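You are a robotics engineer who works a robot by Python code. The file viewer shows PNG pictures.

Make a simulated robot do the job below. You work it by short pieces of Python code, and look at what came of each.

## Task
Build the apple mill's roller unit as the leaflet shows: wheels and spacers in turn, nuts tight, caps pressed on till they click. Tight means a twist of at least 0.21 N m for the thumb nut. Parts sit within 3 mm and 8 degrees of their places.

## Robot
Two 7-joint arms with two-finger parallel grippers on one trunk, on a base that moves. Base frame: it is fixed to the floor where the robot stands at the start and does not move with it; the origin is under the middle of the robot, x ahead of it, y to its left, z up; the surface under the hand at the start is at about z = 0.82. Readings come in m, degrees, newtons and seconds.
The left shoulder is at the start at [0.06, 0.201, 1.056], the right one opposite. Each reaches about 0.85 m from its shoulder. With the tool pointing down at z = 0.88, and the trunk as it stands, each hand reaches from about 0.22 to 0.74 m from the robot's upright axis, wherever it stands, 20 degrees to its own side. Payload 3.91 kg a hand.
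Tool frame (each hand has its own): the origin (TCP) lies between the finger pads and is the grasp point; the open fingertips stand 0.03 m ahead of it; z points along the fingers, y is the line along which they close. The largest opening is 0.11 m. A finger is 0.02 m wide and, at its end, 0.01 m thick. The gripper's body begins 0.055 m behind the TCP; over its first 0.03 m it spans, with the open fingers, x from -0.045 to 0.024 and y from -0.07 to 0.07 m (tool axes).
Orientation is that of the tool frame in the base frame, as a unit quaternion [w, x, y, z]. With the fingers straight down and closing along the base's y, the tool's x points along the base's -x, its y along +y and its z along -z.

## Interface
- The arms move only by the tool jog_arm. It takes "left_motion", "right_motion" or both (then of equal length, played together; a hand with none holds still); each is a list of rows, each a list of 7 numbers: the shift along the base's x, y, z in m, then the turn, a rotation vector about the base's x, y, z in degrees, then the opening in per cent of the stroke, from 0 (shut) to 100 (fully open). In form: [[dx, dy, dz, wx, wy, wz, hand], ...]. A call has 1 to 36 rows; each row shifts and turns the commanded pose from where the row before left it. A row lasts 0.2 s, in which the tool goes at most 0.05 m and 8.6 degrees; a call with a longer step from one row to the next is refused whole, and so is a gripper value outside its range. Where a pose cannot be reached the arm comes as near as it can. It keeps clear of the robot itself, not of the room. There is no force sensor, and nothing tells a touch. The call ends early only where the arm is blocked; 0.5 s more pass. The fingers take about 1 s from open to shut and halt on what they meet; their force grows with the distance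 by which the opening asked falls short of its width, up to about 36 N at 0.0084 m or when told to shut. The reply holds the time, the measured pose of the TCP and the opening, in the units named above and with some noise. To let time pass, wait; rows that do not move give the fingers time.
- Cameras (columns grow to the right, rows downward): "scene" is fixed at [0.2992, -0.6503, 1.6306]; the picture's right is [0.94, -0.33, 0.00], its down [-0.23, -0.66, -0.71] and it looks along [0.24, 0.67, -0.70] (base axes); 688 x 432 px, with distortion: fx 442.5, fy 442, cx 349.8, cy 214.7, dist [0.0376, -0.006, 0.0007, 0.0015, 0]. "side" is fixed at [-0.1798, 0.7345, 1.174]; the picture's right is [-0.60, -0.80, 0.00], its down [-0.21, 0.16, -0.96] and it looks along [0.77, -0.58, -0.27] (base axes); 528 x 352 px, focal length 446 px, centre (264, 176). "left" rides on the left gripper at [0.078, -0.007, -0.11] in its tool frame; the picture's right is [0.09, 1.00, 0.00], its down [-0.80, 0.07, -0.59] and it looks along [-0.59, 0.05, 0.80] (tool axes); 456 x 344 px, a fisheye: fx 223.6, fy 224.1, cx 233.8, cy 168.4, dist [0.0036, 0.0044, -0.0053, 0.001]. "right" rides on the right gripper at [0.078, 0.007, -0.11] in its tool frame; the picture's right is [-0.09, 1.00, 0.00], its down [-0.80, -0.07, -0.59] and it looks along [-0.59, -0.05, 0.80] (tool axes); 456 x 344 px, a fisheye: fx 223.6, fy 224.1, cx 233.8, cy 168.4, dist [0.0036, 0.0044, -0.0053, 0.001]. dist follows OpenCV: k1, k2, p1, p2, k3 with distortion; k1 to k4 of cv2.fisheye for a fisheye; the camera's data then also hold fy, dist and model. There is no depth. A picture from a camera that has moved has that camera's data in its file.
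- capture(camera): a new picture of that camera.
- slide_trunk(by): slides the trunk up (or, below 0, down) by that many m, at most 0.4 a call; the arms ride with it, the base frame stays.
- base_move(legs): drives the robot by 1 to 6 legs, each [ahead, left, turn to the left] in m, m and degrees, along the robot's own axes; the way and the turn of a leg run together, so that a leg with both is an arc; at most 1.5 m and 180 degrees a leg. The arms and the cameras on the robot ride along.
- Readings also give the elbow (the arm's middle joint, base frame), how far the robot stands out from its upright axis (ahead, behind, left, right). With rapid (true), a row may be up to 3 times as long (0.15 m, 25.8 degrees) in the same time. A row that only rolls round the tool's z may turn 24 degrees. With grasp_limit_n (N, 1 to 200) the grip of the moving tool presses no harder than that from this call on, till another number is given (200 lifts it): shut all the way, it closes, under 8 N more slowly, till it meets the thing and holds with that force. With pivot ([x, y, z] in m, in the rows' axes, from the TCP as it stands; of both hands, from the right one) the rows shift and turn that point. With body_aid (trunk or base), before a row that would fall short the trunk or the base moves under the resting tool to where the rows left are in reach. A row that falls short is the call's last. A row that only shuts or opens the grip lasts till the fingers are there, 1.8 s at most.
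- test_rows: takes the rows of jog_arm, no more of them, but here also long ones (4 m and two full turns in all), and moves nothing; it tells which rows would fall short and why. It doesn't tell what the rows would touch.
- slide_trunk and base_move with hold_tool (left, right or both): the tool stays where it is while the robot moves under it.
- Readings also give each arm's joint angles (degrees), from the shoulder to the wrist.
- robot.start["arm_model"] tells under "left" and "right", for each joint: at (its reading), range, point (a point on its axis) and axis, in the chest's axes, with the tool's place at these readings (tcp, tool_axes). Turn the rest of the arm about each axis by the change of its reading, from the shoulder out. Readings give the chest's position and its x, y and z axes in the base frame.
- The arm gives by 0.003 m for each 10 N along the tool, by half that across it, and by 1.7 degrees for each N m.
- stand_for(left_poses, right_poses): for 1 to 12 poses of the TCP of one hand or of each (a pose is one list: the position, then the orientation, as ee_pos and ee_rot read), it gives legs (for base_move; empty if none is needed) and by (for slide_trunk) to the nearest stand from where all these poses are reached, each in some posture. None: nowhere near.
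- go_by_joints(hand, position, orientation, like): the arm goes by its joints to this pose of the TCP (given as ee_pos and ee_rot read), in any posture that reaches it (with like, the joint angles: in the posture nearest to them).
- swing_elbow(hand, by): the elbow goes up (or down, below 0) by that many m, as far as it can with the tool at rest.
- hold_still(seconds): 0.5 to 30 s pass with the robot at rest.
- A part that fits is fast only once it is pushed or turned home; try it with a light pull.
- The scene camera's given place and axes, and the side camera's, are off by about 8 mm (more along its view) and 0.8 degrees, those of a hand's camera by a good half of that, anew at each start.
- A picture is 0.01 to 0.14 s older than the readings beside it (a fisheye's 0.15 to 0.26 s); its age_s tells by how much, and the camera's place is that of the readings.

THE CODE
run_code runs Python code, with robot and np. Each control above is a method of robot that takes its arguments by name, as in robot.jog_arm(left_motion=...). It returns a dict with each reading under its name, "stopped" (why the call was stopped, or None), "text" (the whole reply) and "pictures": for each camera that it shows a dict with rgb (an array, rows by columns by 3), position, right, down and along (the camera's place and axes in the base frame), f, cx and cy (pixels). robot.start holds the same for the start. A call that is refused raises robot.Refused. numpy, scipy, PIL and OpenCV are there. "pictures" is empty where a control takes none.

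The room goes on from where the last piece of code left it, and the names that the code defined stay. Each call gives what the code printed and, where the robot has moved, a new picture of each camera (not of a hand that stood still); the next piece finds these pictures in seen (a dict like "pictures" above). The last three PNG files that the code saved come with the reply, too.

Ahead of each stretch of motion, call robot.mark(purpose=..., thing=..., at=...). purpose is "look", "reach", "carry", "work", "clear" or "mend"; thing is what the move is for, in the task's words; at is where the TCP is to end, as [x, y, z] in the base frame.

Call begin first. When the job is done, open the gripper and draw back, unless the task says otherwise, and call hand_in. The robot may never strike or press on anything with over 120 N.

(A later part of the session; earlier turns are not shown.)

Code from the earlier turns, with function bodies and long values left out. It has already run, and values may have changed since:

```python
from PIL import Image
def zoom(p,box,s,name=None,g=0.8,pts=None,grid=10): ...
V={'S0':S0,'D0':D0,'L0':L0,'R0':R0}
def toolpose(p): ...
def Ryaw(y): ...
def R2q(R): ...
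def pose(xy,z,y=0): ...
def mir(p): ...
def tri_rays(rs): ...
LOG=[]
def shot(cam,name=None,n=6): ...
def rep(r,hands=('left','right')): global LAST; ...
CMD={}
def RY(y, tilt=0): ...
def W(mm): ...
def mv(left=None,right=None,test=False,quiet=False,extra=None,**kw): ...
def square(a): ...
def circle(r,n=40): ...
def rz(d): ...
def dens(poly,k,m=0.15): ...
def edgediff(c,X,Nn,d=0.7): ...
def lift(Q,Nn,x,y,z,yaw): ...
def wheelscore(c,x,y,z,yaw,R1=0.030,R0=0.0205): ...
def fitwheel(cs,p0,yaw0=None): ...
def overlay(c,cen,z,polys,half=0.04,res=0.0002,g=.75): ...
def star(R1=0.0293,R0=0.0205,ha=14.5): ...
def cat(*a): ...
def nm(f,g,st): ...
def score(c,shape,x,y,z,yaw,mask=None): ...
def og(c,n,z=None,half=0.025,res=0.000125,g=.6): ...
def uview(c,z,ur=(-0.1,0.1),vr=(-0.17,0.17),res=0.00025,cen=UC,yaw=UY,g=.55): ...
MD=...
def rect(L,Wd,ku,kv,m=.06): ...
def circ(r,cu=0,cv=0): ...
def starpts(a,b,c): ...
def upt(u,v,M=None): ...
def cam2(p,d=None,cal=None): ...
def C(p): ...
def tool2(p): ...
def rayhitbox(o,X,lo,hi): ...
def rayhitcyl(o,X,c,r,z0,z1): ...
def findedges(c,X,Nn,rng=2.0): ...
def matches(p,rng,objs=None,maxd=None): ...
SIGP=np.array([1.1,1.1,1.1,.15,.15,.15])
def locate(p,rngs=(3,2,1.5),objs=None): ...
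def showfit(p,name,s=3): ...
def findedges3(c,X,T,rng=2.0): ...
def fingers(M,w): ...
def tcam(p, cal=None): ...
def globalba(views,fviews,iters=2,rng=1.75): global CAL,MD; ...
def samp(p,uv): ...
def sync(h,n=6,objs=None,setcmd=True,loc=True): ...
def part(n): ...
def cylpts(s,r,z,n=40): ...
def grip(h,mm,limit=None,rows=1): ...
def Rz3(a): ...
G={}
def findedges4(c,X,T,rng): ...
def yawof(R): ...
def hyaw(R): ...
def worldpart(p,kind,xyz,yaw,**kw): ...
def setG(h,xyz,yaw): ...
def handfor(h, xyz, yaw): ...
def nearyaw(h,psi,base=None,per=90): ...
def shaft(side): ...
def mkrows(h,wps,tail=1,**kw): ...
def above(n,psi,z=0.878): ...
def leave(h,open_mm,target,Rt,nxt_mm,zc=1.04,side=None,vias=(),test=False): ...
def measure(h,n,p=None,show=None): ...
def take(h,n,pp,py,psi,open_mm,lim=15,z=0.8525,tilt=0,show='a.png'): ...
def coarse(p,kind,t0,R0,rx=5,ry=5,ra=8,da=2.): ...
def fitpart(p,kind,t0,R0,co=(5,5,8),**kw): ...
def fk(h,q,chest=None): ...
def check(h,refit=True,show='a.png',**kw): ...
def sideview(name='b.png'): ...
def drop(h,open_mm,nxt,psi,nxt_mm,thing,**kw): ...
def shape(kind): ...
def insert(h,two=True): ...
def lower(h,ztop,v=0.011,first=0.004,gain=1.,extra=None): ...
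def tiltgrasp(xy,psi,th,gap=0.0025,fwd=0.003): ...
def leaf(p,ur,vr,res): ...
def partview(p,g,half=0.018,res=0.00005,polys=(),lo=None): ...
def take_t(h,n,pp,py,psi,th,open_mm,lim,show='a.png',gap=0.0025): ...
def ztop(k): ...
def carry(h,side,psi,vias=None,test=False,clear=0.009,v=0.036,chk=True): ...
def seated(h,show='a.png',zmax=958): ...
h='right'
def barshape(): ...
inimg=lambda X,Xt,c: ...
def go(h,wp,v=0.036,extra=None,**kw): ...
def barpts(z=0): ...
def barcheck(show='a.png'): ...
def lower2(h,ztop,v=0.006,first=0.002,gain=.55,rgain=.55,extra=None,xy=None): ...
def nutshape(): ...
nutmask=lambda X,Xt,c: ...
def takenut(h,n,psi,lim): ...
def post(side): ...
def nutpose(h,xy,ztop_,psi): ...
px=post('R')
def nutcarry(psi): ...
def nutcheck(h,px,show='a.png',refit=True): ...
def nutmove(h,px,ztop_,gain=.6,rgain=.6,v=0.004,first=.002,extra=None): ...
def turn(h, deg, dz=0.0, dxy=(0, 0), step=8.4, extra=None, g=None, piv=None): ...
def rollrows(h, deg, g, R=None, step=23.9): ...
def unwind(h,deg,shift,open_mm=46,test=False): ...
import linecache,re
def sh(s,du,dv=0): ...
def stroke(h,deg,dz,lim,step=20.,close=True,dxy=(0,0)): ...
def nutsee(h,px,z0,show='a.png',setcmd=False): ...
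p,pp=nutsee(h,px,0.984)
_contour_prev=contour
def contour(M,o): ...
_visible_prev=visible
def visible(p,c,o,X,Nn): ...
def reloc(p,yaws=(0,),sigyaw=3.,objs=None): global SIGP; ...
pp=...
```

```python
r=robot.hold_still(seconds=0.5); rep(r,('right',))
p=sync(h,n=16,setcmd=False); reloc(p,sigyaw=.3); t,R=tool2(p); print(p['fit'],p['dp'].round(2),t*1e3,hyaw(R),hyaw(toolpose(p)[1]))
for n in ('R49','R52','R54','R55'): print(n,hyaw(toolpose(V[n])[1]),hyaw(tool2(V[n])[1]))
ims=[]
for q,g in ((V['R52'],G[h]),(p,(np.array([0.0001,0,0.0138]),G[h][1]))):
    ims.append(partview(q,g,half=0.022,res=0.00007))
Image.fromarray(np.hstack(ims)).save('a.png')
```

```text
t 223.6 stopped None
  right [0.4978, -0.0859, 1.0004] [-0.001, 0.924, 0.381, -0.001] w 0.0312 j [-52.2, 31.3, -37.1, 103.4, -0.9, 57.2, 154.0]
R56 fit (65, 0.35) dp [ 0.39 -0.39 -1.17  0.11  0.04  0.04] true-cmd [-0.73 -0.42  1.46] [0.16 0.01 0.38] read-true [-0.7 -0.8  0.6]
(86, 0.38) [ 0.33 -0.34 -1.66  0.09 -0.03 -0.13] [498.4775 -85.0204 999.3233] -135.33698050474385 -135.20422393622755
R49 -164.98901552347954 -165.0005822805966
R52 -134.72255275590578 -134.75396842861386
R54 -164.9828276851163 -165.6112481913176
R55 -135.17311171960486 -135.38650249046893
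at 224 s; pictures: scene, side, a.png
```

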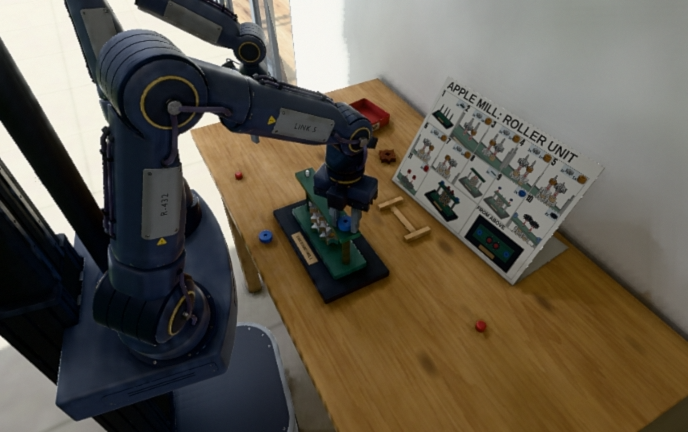

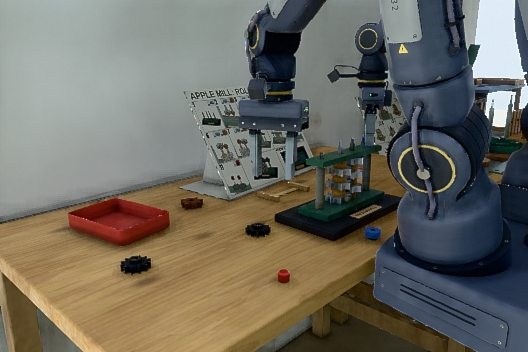

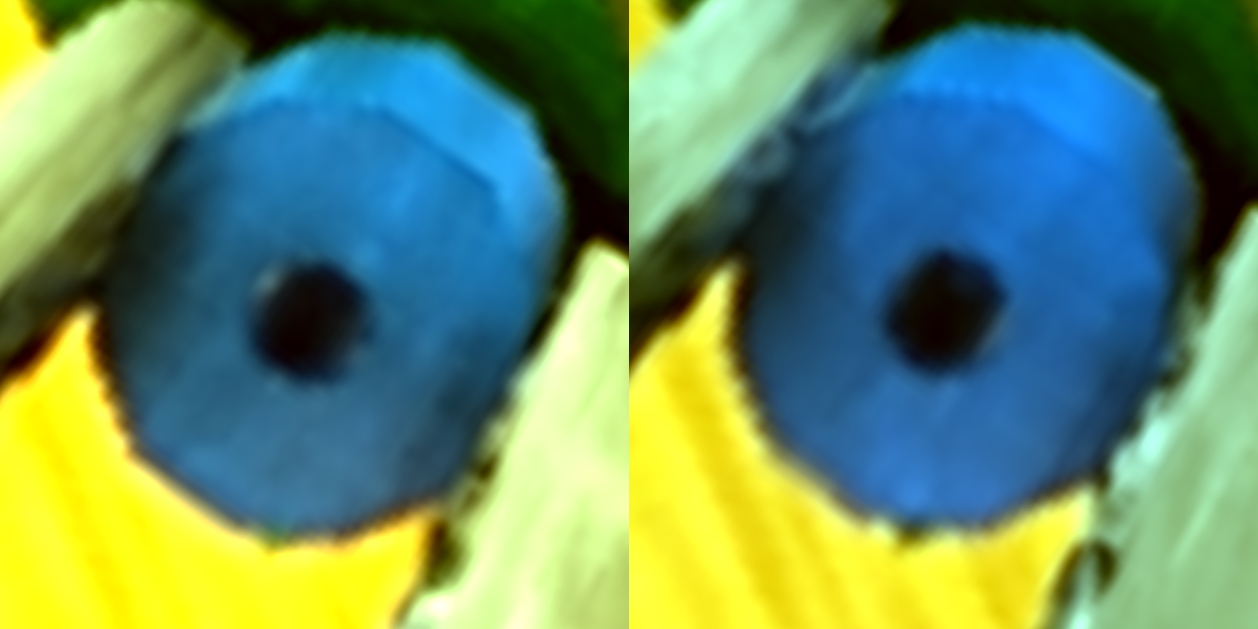

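```python
for L in LOG:
    print(L['clock'],L['left_width'],L['right_width'],end=' | ')
print()
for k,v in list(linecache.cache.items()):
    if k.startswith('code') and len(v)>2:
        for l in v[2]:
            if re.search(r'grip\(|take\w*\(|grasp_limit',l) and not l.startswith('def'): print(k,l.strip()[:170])
print(LAST['text'])
```

```text
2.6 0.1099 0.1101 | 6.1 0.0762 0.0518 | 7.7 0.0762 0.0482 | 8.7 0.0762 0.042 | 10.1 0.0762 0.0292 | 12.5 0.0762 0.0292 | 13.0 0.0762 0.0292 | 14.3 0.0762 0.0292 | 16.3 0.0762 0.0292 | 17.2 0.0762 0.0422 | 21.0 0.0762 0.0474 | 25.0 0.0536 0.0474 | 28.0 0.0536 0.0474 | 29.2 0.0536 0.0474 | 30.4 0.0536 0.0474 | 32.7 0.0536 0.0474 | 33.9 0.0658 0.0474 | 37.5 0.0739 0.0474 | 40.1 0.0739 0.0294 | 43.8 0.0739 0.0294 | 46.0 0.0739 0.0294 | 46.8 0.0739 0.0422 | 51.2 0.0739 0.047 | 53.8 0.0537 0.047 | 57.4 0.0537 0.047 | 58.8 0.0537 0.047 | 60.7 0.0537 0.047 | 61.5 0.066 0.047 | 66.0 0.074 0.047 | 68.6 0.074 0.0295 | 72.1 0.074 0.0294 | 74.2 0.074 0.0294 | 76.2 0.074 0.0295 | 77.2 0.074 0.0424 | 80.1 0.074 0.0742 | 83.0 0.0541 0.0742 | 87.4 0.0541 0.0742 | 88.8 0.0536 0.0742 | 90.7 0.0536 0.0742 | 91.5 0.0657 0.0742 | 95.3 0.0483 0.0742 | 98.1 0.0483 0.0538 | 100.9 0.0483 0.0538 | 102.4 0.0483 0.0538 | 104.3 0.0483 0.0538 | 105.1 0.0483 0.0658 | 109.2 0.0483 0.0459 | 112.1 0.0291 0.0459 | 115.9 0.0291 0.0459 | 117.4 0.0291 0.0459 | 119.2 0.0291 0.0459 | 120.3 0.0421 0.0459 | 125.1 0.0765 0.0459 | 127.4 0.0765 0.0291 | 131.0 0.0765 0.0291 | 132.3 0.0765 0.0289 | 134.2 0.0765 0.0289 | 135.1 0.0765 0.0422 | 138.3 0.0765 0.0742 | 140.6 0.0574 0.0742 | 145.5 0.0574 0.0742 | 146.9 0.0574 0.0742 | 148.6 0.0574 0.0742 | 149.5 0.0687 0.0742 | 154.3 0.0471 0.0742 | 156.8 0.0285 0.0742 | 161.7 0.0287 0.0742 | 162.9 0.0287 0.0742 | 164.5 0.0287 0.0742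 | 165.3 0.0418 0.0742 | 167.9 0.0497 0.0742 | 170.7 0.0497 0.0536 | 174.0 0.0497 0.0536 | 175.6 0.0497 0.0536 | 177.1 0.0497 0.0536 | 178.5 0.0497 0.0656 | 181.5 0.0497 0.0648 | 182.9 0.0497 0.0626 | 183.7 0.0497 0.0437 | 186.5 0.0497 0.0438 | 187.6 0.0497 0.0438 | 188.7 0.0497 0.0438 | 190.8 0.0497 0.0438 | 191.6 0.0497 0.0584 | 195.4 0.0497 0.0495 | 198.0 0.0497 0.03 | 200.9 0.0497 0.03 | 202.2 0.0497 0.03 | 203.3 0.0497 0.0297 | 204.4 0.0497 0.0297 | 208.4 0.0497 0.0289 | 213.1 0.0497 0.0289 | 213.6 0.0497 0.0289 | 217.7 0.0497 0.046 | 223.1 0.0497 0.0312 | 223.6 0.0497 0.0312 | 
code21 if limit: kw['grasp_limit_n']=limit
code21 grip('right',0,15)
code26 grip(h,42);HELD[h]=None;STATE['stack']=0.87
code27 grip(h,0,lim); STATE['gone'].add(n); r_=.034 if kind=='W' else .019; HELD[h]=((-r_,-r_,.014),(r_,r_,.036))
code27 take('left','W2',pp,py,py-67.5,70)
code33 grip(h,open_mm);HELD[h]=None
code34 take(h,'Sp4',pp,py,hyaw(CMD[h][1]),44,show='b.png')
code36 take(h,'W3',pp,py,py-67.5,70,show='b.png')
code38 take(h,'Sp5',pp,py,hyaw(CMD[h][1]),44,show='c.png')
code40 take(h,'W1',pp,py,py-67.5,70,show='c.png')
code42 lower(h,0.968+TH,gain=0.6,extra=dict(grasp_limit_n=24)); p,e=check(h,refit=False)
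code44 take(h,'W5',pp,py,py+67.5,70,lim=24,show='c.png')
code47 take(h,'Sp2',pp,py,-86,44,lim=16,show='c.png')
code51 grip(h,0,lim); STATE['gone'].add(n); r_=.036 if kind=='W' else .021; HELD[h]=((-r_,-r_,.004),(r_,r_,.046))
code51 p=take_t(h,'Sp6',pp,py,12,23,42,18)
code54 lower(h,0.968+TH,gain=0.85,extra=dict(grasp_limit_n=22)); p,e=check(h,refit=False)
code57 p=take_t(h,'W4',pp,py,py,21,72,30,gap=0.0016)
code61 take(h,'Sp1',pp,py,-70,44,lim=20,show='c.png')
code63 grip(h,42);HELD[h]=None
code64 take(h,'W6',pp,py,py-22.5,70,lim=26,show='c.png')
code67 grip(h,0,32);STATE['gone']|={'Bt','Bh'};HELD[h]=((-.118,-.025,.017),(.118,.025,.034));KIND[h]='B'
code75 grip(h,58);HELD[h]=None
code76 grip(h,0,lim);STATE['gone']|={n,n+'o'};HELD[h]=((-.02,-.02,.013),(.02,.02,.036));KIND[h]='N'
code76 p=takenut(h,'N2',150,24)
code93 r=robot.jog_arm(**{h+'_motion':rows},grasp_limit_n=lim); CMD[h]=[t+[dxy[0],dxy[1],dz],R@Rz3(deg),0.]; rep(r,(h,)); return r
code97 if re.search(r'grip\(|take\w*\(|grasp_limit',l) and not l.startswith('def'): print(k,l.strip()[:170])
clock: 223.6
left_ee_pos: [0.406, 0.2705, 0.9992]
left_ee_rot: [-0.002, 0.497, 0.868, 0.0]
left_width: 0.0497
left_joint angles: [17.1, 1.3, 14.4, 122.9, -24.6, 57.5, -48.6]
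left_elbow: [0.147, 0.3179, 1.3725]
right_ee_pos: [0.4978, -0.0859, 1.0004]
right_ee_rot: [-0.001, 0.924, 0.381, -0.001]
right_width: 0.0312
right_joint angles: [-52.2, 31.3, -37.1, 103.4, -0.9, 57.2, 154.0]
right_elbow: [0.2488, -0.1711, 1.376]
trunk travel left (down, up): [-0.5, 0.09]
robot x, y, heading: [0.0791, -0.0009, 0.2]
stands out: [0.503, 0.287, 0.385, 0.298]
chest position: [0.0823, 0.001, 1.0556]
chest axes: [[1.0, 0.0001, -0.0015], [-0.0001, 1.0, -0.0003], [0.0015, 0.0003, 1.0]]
at 224 s; pictures: none, as the robot has not moved
```

```python
def twist(h,deg,lim,n=3,tail=3,dz=0.):
    t,R,_=CMD[h]; rows=[[0,0,dz/n]+list(R[:,2]*deg/n)+[0] for i in range(n)]+[[0]*7]*tail
    rows=[[float(x) for x in r] for r in rows]
    r=robot.jog_arm(**{h+'_motion':rows},grasp_limit_n=lim); CMD[h]=[t+[0,0,dz],R@Rz3(deg),0.]; rep(r,(h,)); return r
robot.mark(purpose='work',thing='thumb nut on the right post (tighten)',at=[0.4985,-0.0848,0.999])
r=twist(h,15,18,n=4)
p=sync(h,n=16,setcmd=False); print('psi',hyaw(toolpose(p)[1]),'expected',-150.0, toolpose(p)[0])
Rn=np.diag([1.,-1,-1])
ims=[partview(q,(np.array([0.0001,0,0.0138]),Rn),half=0.022,res=0.00007) for q in (V['R56'],p)]
Image.fromarray(np.hstack(ims)).save('a.png')
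```

```text
t 225.1 stopped None
  right [0.4978, -0.0858, 1.0003] [-0.001, 0.966, 0.257, -0.001] w 0.0307 j [-56.7, 33.4, -43.7, 103.3, 3.9, 57.4, 164.8]
R57 fit (88, 0.23) dp [ 0.31  0.11 -0.    0.21 -0.04 -0.12] true-cmd [-0.76 -0.43  1.51] [ 0.21 -0.03  0.25] read-true [-0.7 -0.7  0.4]
psi -150.18427105694704 expected -150.0 [ 0.4982 -0.0852  0.9999]
at 225 s; pictures: scene, right, side, a.png
```

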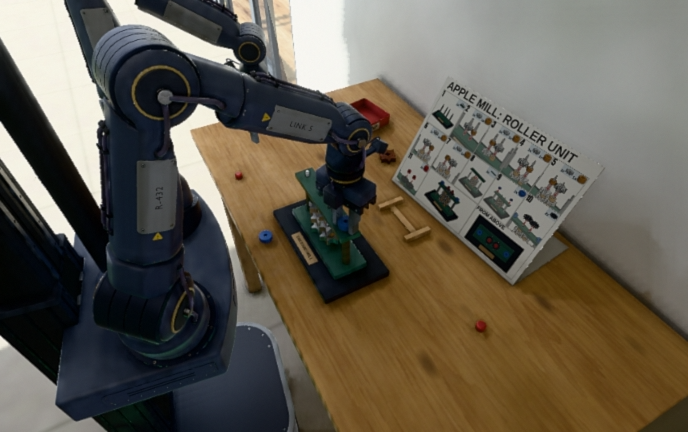

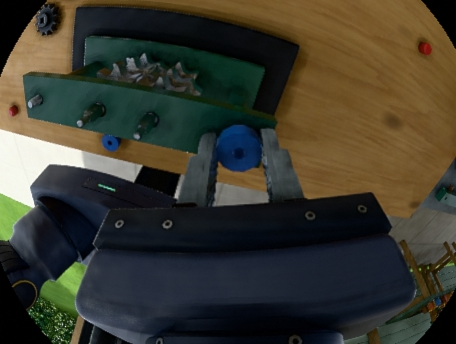

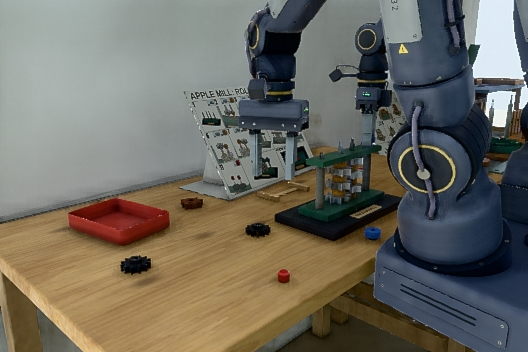

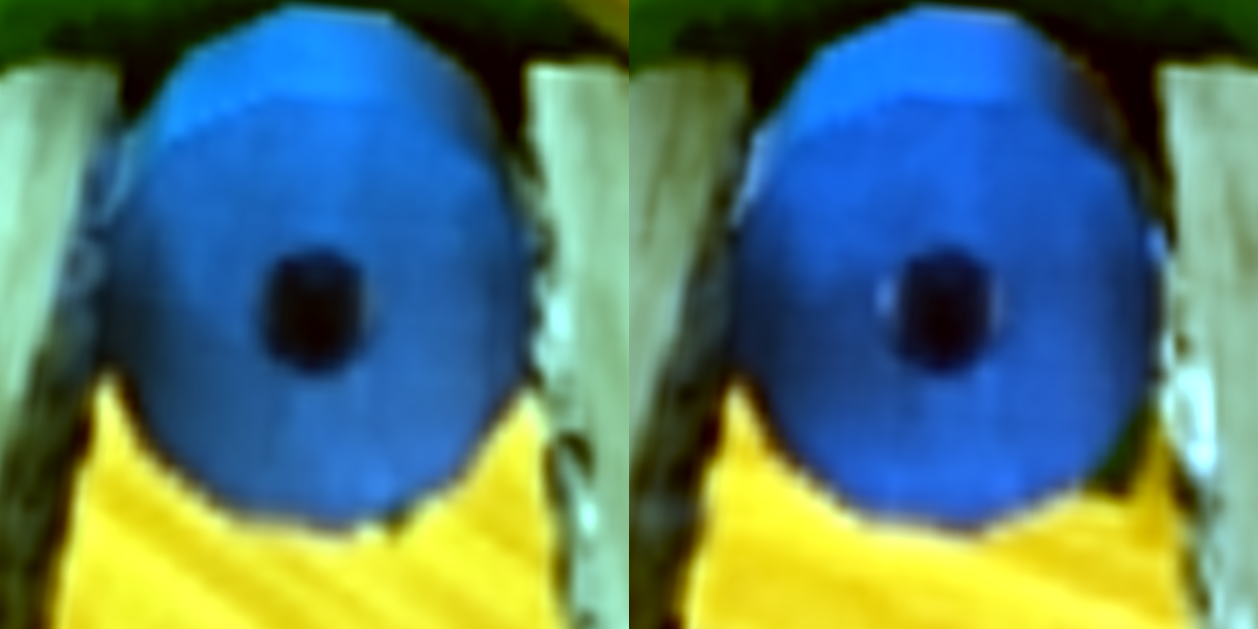

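```python
robot.mark(purpose='work',thing='thumb nut on the right post (wind the wrist back for the next stroke)',at=[0.4985,-0.0848,1.000])
def unwind(h,deg,shift,open_mm=46,tail=3):
    t,R,_=CMD[h]; g=W(open_mm)
    rows=[[0,0,0,0,0,0,g],list(shift)+list(-R[:,2]*8)+[g]]+rollrows(h,-(deg-16),g)+[[0,0,0]+list(-R[:,2]*8)+[g]]+[[0,0,0,0,0,0,g]]*tail
    rows=[[float(x) for x in r] for r in rows]
    r=robot.jog_arm(**{h+'_motion':rows}); CMD[h]=[t+np.array(shift),R@Rz3(-deg),g]; rep(r,(h,)); return r
r=unwind(h,345,[0,0,0.002])
p,pp=nutsee(h,px,0.985,show=None)
D=shot('side','D2',n=24); 
a=zoom(V['R54'],(130,100,290,190),7,g=.65); b=zoom(p,(130,100,290,190),7,g=.65); Image.fromarray(np.vstack([a,b])).save('a.png')
zoom(D,(345,120,395,160),22,'b.png')
```

```text
t 229.7 stopped None
  right [0.4969, -0.0854, 1.0012] [0.001, 0.991, 0.131, 0.001] w 0.0456 j [-1.0, 29.5, 30.7, 103.6, -35.5, 66.1, -146.1]
R58 fit (90, 0.14) dp [ 0.37  0.47 -0.79  0.13  0.01  0.05] true-cmd [-1.58 -0.12  0.54] [ 0.03 -0.2   0.64] read-true [-0.8 -0.6  0.3]
  part fit d [ 0.47 -0.11  1.18 -0.    0.    0.  ] n 48 med 0.27 in tool [ 1.17  0.4  14.72]
  nut [498.93 -84.86 986.18] -post [ 0.47 -0.11] tcp [ 497.69  -84.76 1000.91] psi -164.91 cmd psi -165.55
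at 230 s; pictures: scene, right, side, a.png, b.png
```

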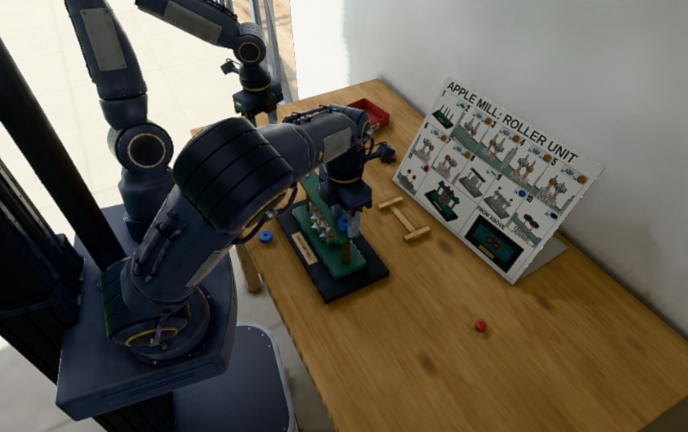

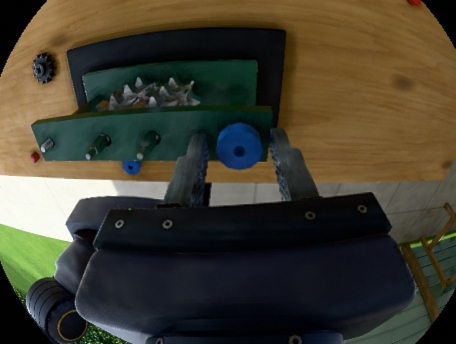

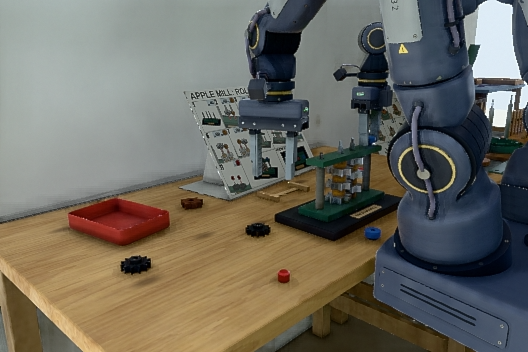

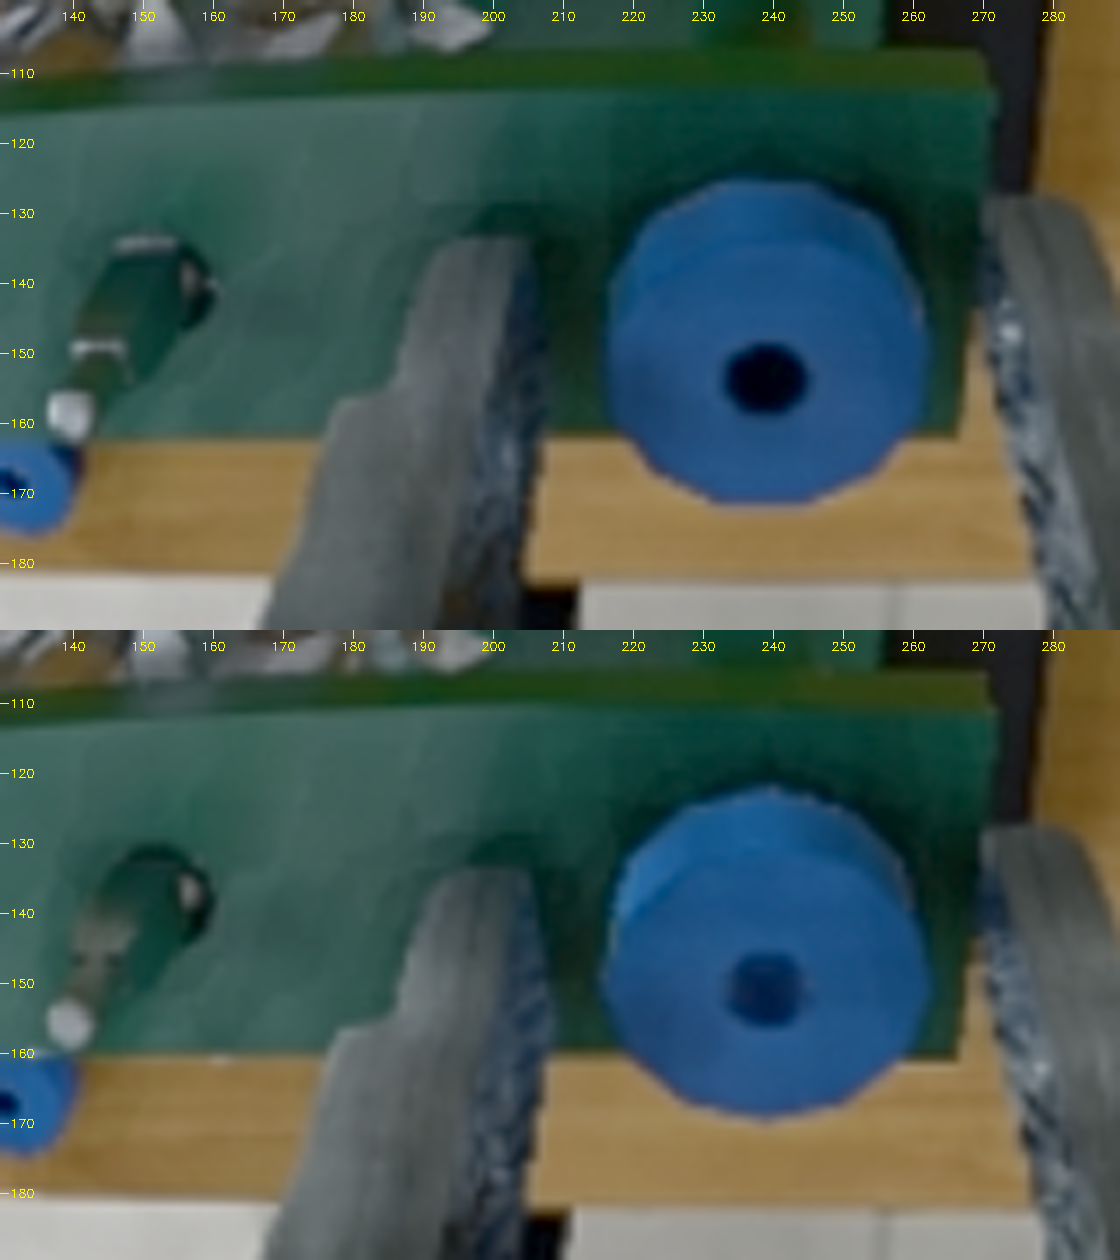

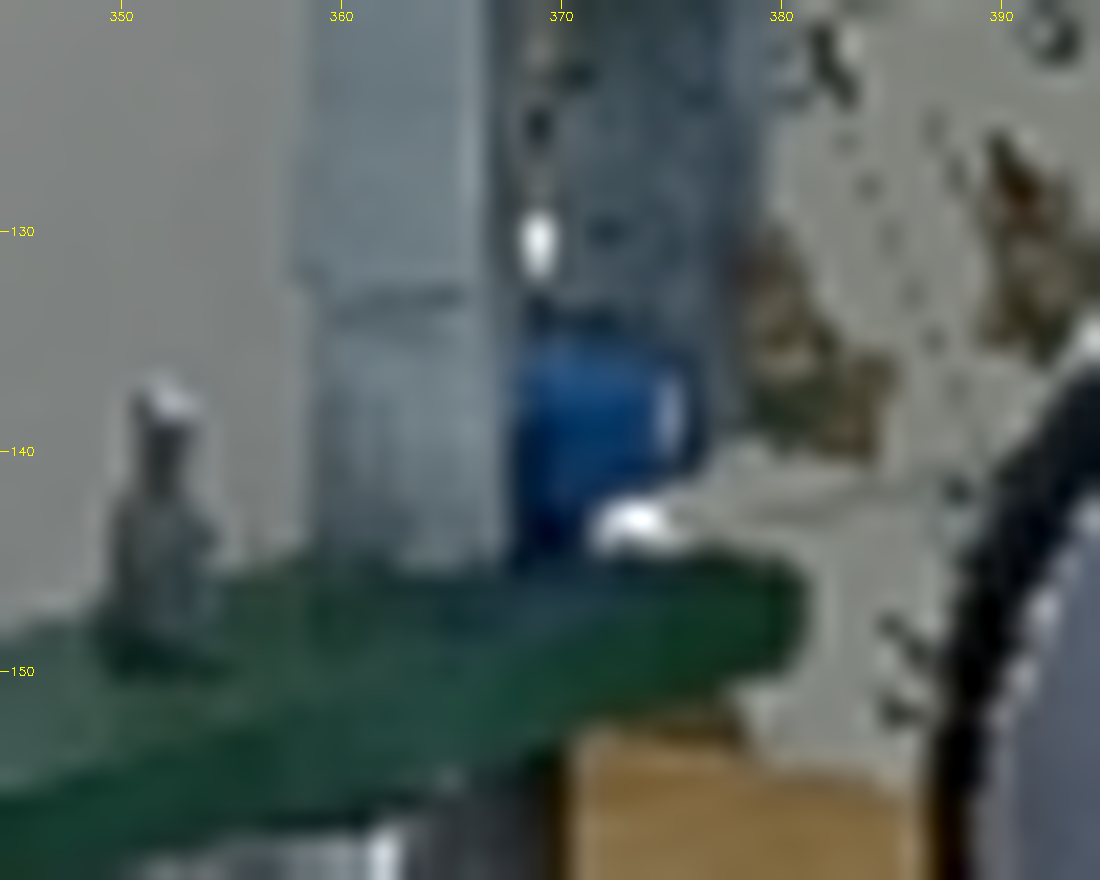

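```python
robot.mark(purpose='work',thing='thumb nut on the right post',at=[0.4985,-0.0848,0.998])
def stroke(h,deg,dz,lim,step=20.,close=True,dxy=(0,0),tail=3):
    t,R,_=CMD[h]; rows=[]
    if close: rows+=[[0,0,0,0,0,0,0]]
    rows+=[[dxy[0],dxy[1],dz]+list(R[:,2]*8)+[0]]+rollrows(h,deg-16,0,step=step)+[[0,0,0]+list(R[:,2]*8)+[0]]+[[0,0,0,0,0,0,0]]*tail
    rows=[[float(x) for x in r] for r in rows]
    r=robot.jog_arm(**{h+'_motion':rows},grasp_limit_n=lim); CMD[h]=[t+[dxy[0],dxy[1],dz],R@Rz3(deg),0.]; rep(r,(h,)); return r
r=stroke(h,340,-0.002,16)
p,pp=nutsee(h,px,0.984,show=None); print('raw psi',hyaw(toolpose(p)[1]),'expected -145')
ims=[partview(q,(np.array([0.0006,0,0.0143]),Rn),half=0.022,res=0.00007) for q in (V['R58'],p)]
Image.fromarray(np.hstack(ims)).save('a.png')
```

```text
t 235.5 stopped None
  right [0.4958, -0.0857, 0.9999] [-0.002, 0.954, 0.3, 0.002] w 0.0294 j [-56.2, 32.8, -43.0, 103.7, 3.4, 57.0, 160.1]
R59 fit (78, 0.23) dp [ 1.71 -0.29  0.15  0.05  0.21  0.15] true-cmd [-0.8  -0.99  1.59] [0.5  0.08 0.47] read-true [-2.7 -0.1 -0.1]
  part fit d [ 0.27 -0.49  0.43 -0.   -0.    0.  ] n 40 med 0.37 in tool [ 0.42 -0.04 15.52]
  nut [498.73 -85.24 984.43] -post [ 0.27 -0.49] tcp [498.47 -85.63 999.95] psi -145.08 cmd psi -145.55
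raw psi -145.22205618497924 expected -145
at 236 s; pictures: scene, right, side, a.png
```

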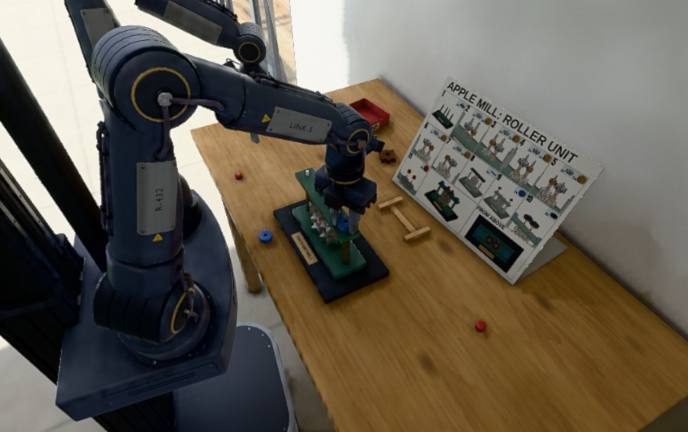

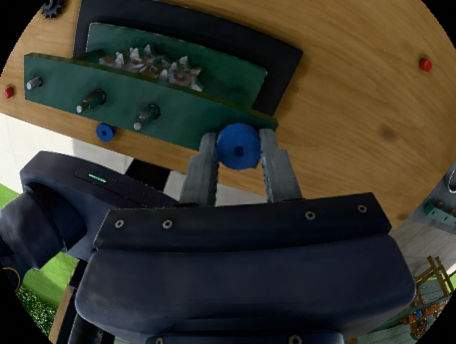

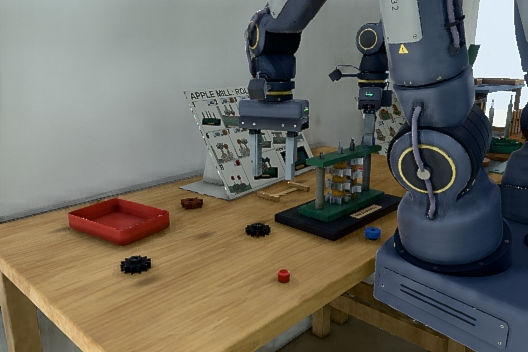

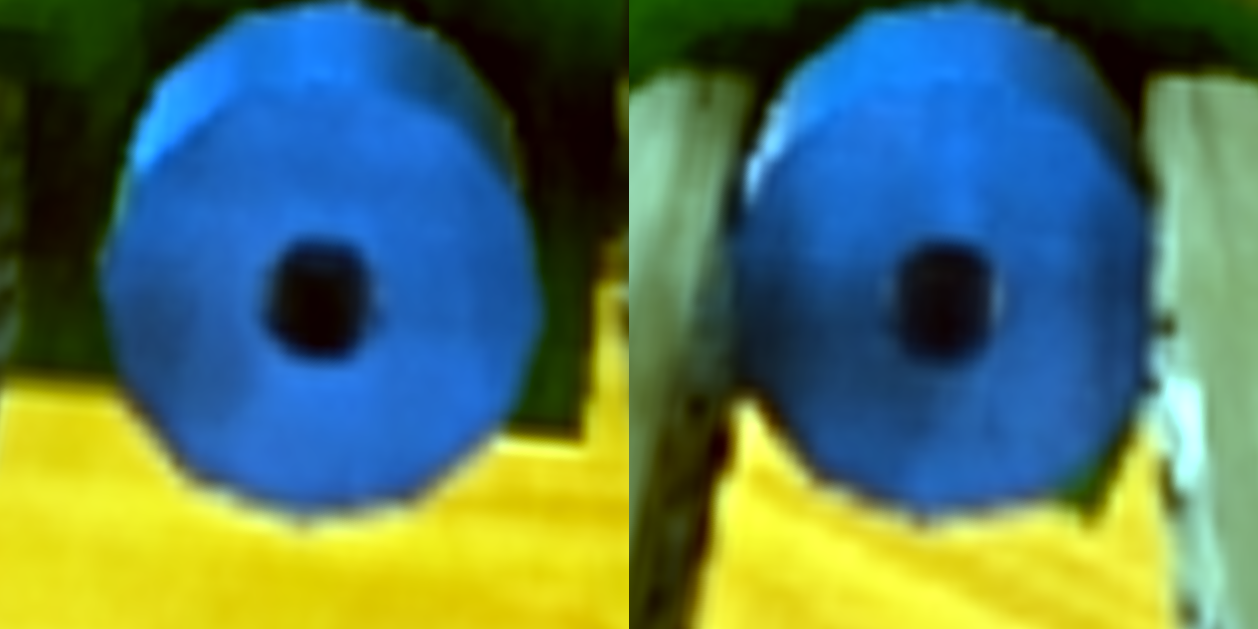

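```python
def cycle(h,px,deg,up,down,lim,z0,back=None,dxy=(0,0)):
    back=back or deg
    robot.mark(purpose='work',thing='thumb nut (wind back and screw on)',at=[float(px[0]),float(px[1]),float(CMD[h][0][2]+up+down)])
    unwind(h,back,[dxy[0],dxy[1],up])
    p0,pp0=nutsee(h,px,z0,show=None); 
    stroke(h,deg,down,lim)
    p,pp=nutsee(h,px,z0+down,show=None); print('raw psi',hyaw(toolpose(p0)[1]),hyaw(toolpose(p)[1]))
    ims=[]
    for q,x in ((p0,pp0),(p,pp)):
        t,R=tool2(q); ims.append(partview(q,(R.T@(x-t),Rn),half=0.022,res=0.00007))
    Image.fromarray(np.hstack(ims)).save('a.png'); return p0,p
p0,p=cycle(h,px,345,0.0015,-0.0015,16,0.9844)
a=zoom(V['R58'],(130,100,290,190),7,g=.65); b=zoom(p0,(130,100,290,190),7,g=.65); Image.fromarray(np.vstack([a,b])).save('b.png')
```

```text
t 240.3 stopped None
  right [0.4957, -0.084, 1.0015] [0.001, 0.984, 0.175, -0.002] w 0.0462 j [-0.7, 29.8, 31.4, 103.4, -35.7, 66.5, -151.0]
R60 fit (81, 0.18) dp [-0.1   0.12 -0.32  0.17  0.04  0.03] true-cmd [-1.56  1.14  0.69] [ 0.07 -0.06  0.71] read-true [-2.  -0.5  1. ]
  part fit d [ 0.63 -0.12  0.91 -0.    0.   -0.  ] n 49 med 0.25 in tool [ 0.85  1.77 15.23]
  nut [499.08 -84.88 985.31] -post [ 0.63 -0.12] tcp [ 497.71  -83.5  1000.55] psi -159.84 cmd psi -160.55
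t 246.5 stopped None
  right [0.4975, -0.085, 0.9999] [-0.001, 0.954, 0.299, -0.001] w 0.0311 j [-56.0, 33.2, -42.9, 103.3, 3.3, 57.5, 160.3]
R61 fit (78, 0.26) dp [ 0.5   0.37 -0.12  0.09  0.32  0.1 ] true-cmd [-0.37 -0.62  1.76] [0.19 0.43 0.43] read-true [-1.4  0.3 -0.2]
  part fit d [ 0.67 -0.06  0.78 -0.    0.   -0.  ] n 42 med 0.48 in tool [ 0.56 -0.11 16.44]
  nut [499.13 -84.82 983.68] -post [ 0.67 -0.06] tcp [ 498.9   -85.26 1000.12] psi -145.12 cmd psi -145.55
raw psi -159.87572838533407 -145.2182683992003
at 247 s; pictures: scene, side, a.png, b.png
```

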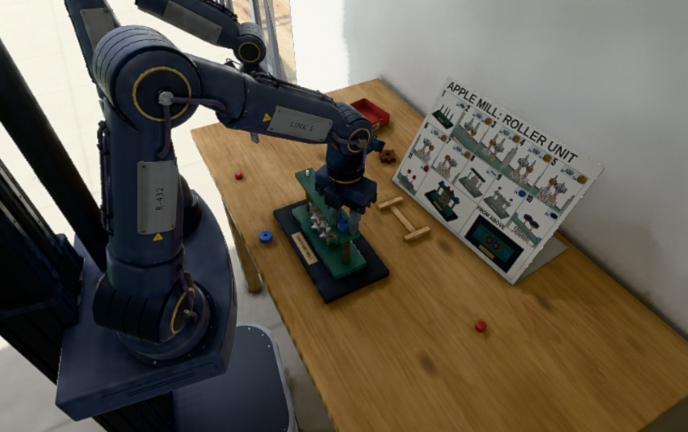

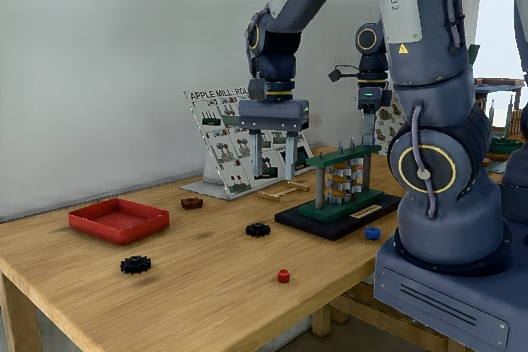

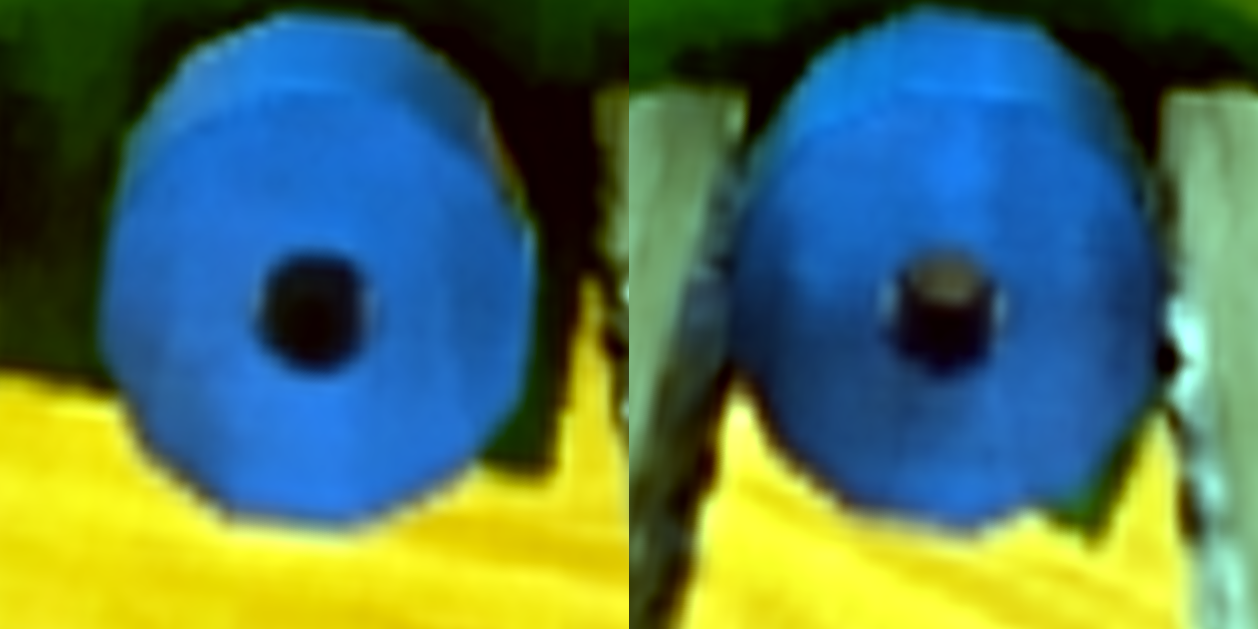

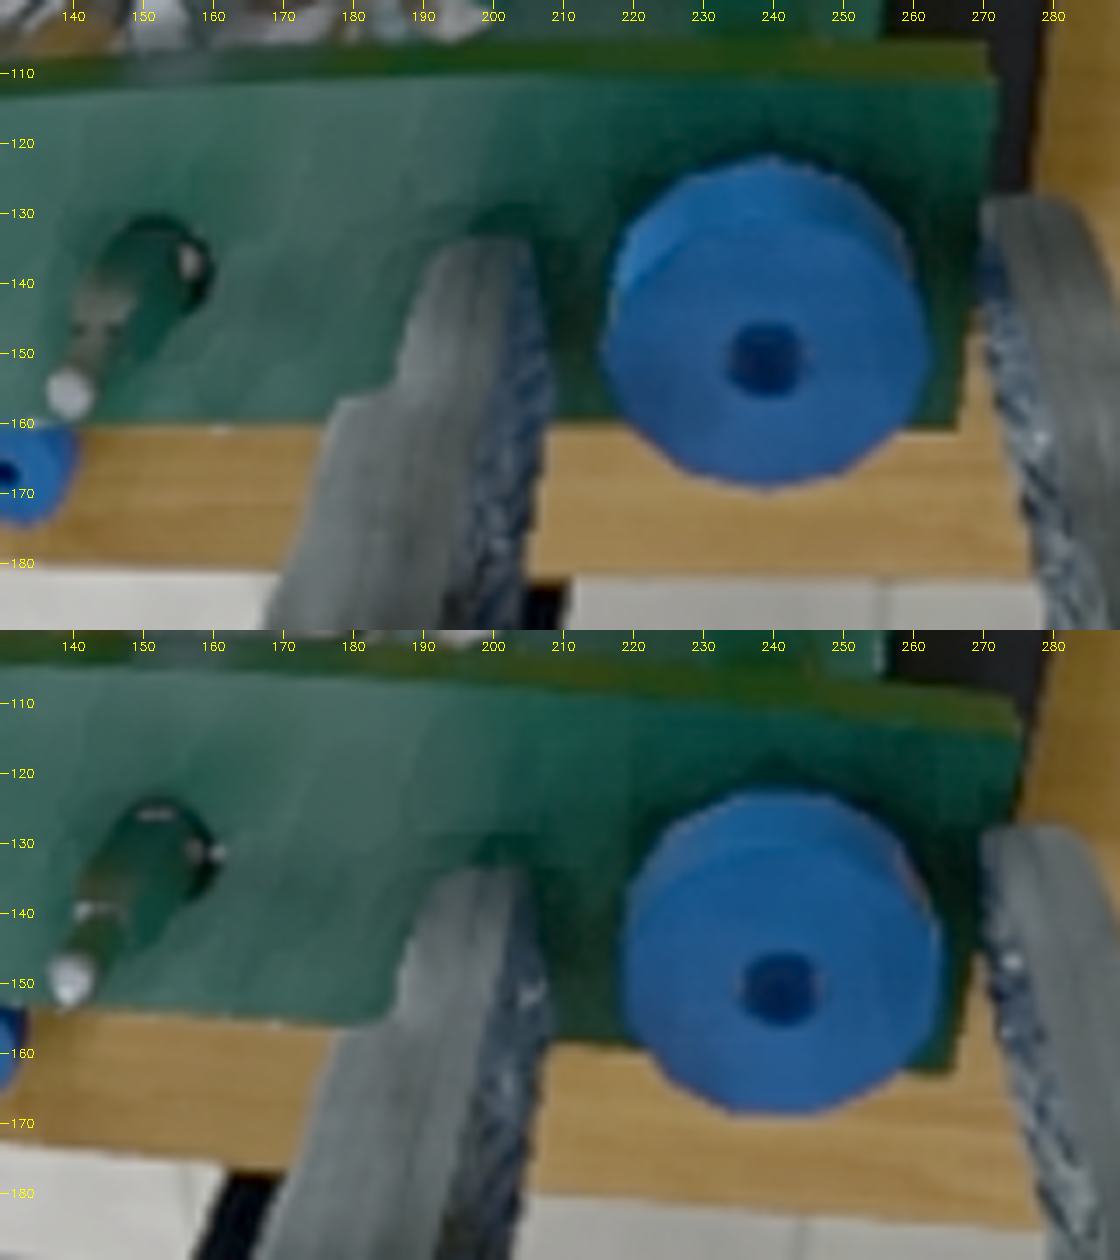

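```python
p0,p=cycle(h,px,345,0.0012,-0.0012,16,0.9833)
```

```text
t 251.1 stopped None
  right [0.4968, -0.0862, 1.0012] [0.002, 0.985, 0.173, 0.001] w 0.046 j [-0.5, 29.7, 31.4, 103.5, -35.9, 66.4, -150.9]
R62 fit (87, 0.16) dp [ 1.85 -0.34 -0.52  0.17 -0.05  0.01] true-cmd [-1.37 -1.59  0.54] [-0.05 -0.13  0.56] read-true [-1.1  0.   1.1]
  part fit d [ 0.14 -0.5  -0.18  0.    0.    0.  ] n 49 med 0.24 in tool [ 1.   -0.72 16.97]
  nut [498.59 -85.25 983.12] -post [ 0.14 -0.5 ] tcp [ 497.91  -86.23 1000.1 ] psi -159.99 cmd psi -160.55
t 256.9 stopped None
  right [0.4969, -0.0858, 0.9995] [-0.001, 0.952, 0.306, 0.001] w 0.0296 j [-56.4, 33.0, -43.2, 103.6, 3.4, 57.1, 159.4]
R63 fit (77, 0.33) dp [ 1.6  -0.24 -0.06  0.05  0.22  0.1 ] true-cmd [-0.58 -0.69  0.86] [0.26 0.11 1.25] read-true [-1.8 -0.5  0.3]
  part fit d [ 0.49 -0.23  1.14 -0.    0.    0.  ] n 40 med 0.37 in tool [ 0.45 -0.05 15.98]
  nut [498.95 -84.98 983.24] -post [ 0.49 -0.23] tcp [498.69 -85.33 999.22] psi -144.3 cmd psi -145.55
raw psi -159.99720705561478 -144.4028886007749
at 257 s; pictures: scene, side, a.png
```

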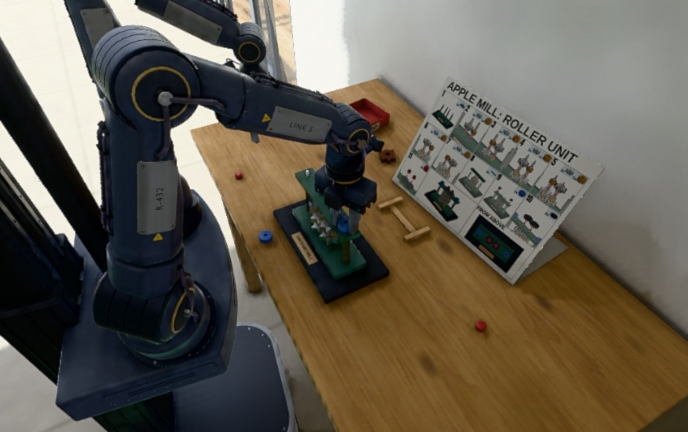

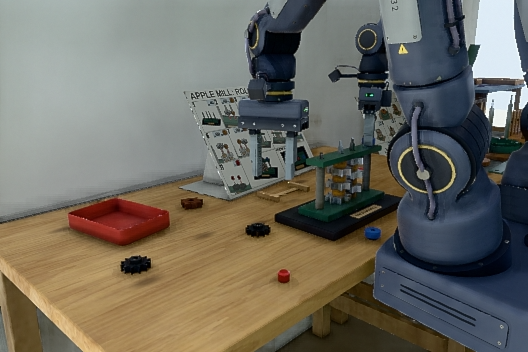

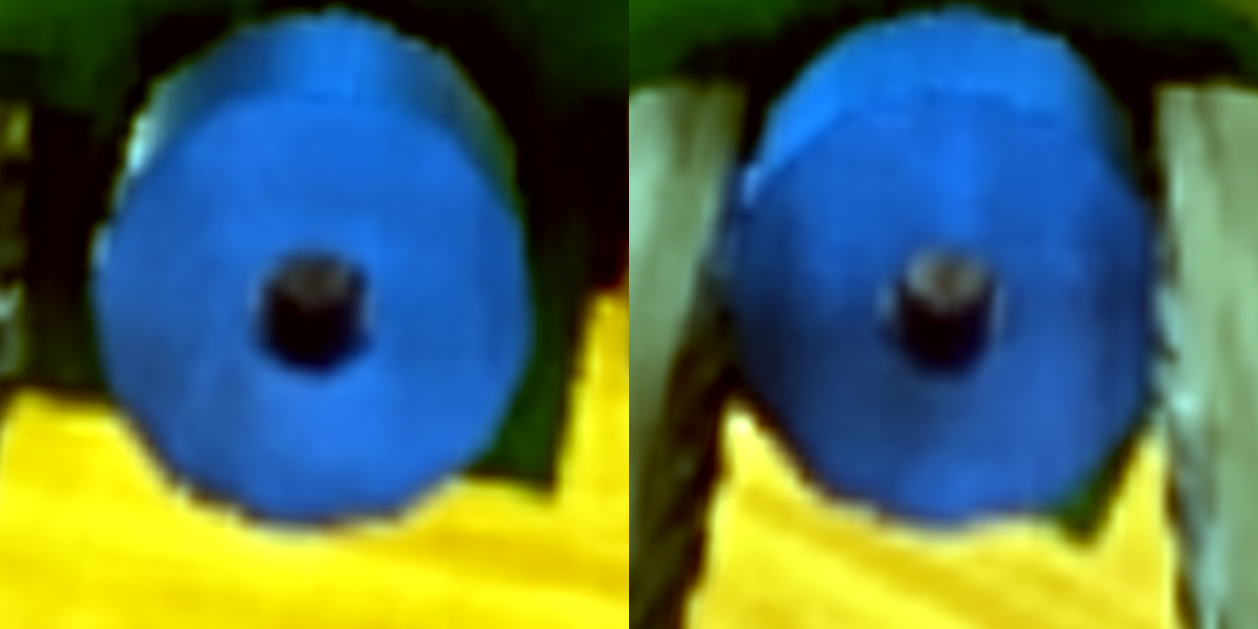

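```python
robot.mark(purpose='work',thing='thumb nut on the right post (tighten)',at=[0.4985,-0.0848,0.999])
q0=p
r=twist(h,12,16,n=4)
p,pp=nutsee(h,px,0.9825,show=None); print('raw psi',hyaw(toolpose(p)[1]),'expected -157.2')
ims=[partview(q,(np.array([0.0005,0,0.016]),Rn),half=0.022,res=0.00007) for q in (q0,p)]
Image.fromarray(np.hstack(ims)).save('a.png')
```

```text
t 258.4 stopped None
  right [0.497, -0.0855, 0.9996] [0.002, 0.979, 0.205, 0.001] w 0.0308 j [-61.7, 36.2, -51.2, 103.7, 9.5, 57.5, 166.1]
R64 fit (84, 0.14) dp [ 1.1  -0.32 -0.37  0.09 -0.05 -0.05] true-cmd [-0.73 -0.64  1.04] [ 0.11 -0.27  1.17] read-true [-1.5 -0.2  0.2]
  part fit d [-0.08 -0.43  0.38 -0.    0.    0.  ] n 41 med 0.3 in tool [-0.15 -0.16 16.52]
  nut [498.38 -85.19 982.88] -post [-0.08 -0.43] tcp [498.55 -85.28 999.4 ] psi -156.38 cmd psi -157.55
raw psi -156.3236697139317 expected -157.2
at 258 s; pictures: scene, right, side, a.png
```

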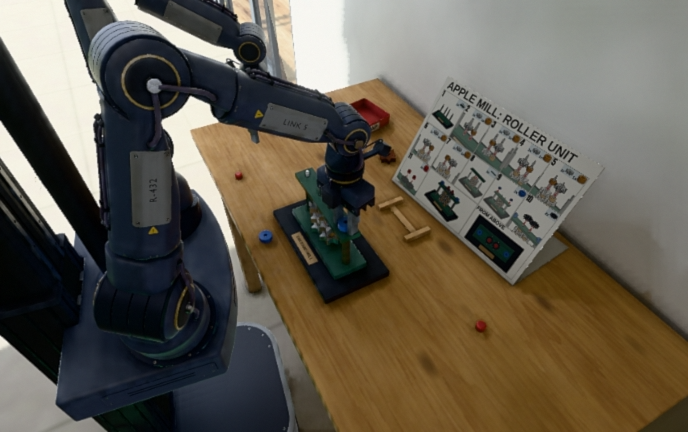

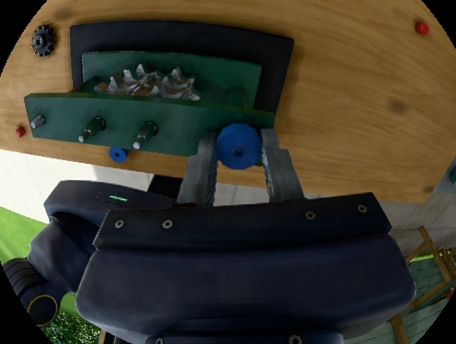

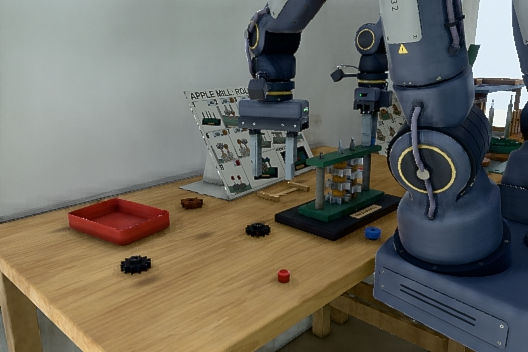

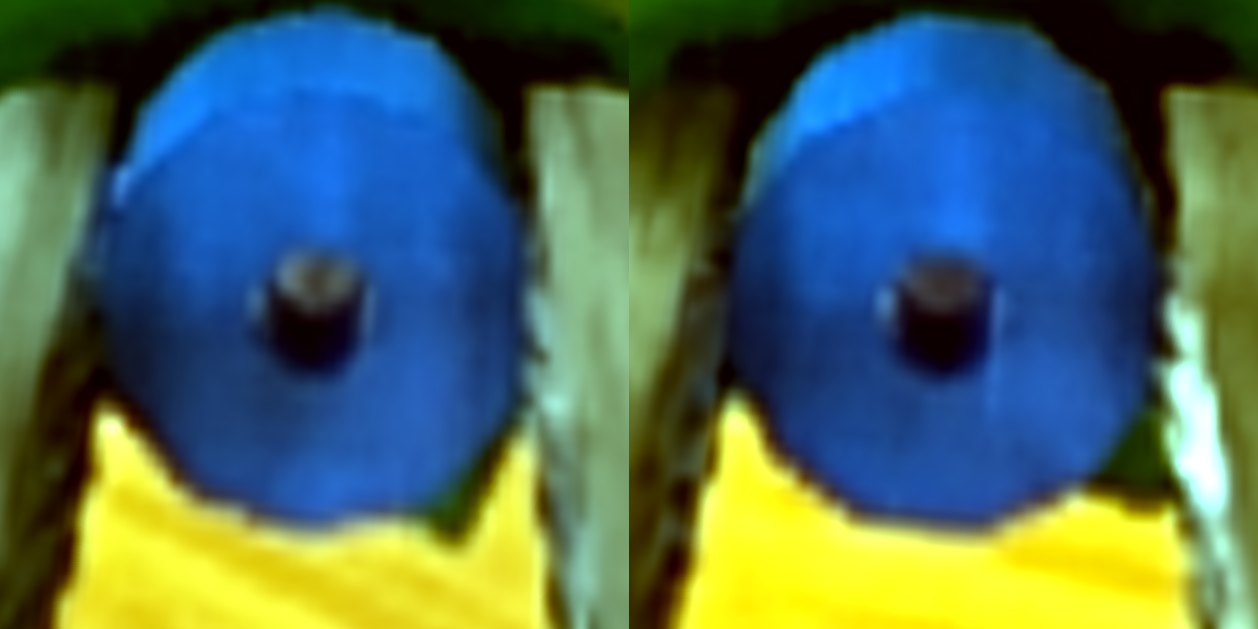

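```python
print(LAST['text'])
N1=part('N1'); print(N1)
pl=sync('left',n=6)
for psi in (0,-15,-30,-60):
    print(psi,end=' ')
    mv(left=[(np.r_[N1+[0.0,0.09],0.93],RY(psi),W(48)),(np.r_[N1,0.89],RY(psi),W(48)),(np.r_[N1,0.8535],RY(psi),W(48))],test=True)
```

```text
clock: 258.4
left_ee_pos: [0.4061, 0.2705, 0.9991]
left_ee_rot: [-0.002, 0.497, 0.868, 0.0]
left_width: 0.0497
left_joint angles: [17.1, 1.2, 14.4, 122.8, -24.6, 57.5, -48.6]
left_elbow: [0.1462, 0.3191, 1.3746]
right_ee_pos: [0.497, -0.0855, 0.9996]
right_ee_rot: [0.002, 0.979, 0.205, 0.001]
right_width: 0.0308
right_joint angles: [-61.7, 36.2, -51.2, 103.7, 9.5, 57.5, 166.1]
right_elbow: [0.2334, -0.1316, 1.3716]
right joints allow a turn about the tool's z of: [50.0, -360.0]
trunk travel left (down, up): [-0.5, 0.09]
robot x, y, heading: [0.0791, -0.0009, 0.2]
stands out: [0.517, 0.287, 0.385, 0.295]
chest position: [0.0824, 0.0011, 1.0553]
chest axes: [[1.0, 0.0001, -0.0016], [-0.0001, 1.0, -0.0005], [0.0016, 0.0005, 1.0]]
[0.3492 0.0662]
L39 fit (34, 0.13) dp [ 0.23 -0.55  0.44 -0.04 -0.04 -0.03] true-cmd [-0.12 -0.11 -0.15] [ 0.03 -0.07 -0.04] read-true [-1.3 -0.8 -0.4]
0 14 every row is in reach
-15 12 every row is in reach
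-30 10 every row is in reach
-60 10 every row is in reach
at 258 s; pictures: scene, side
```

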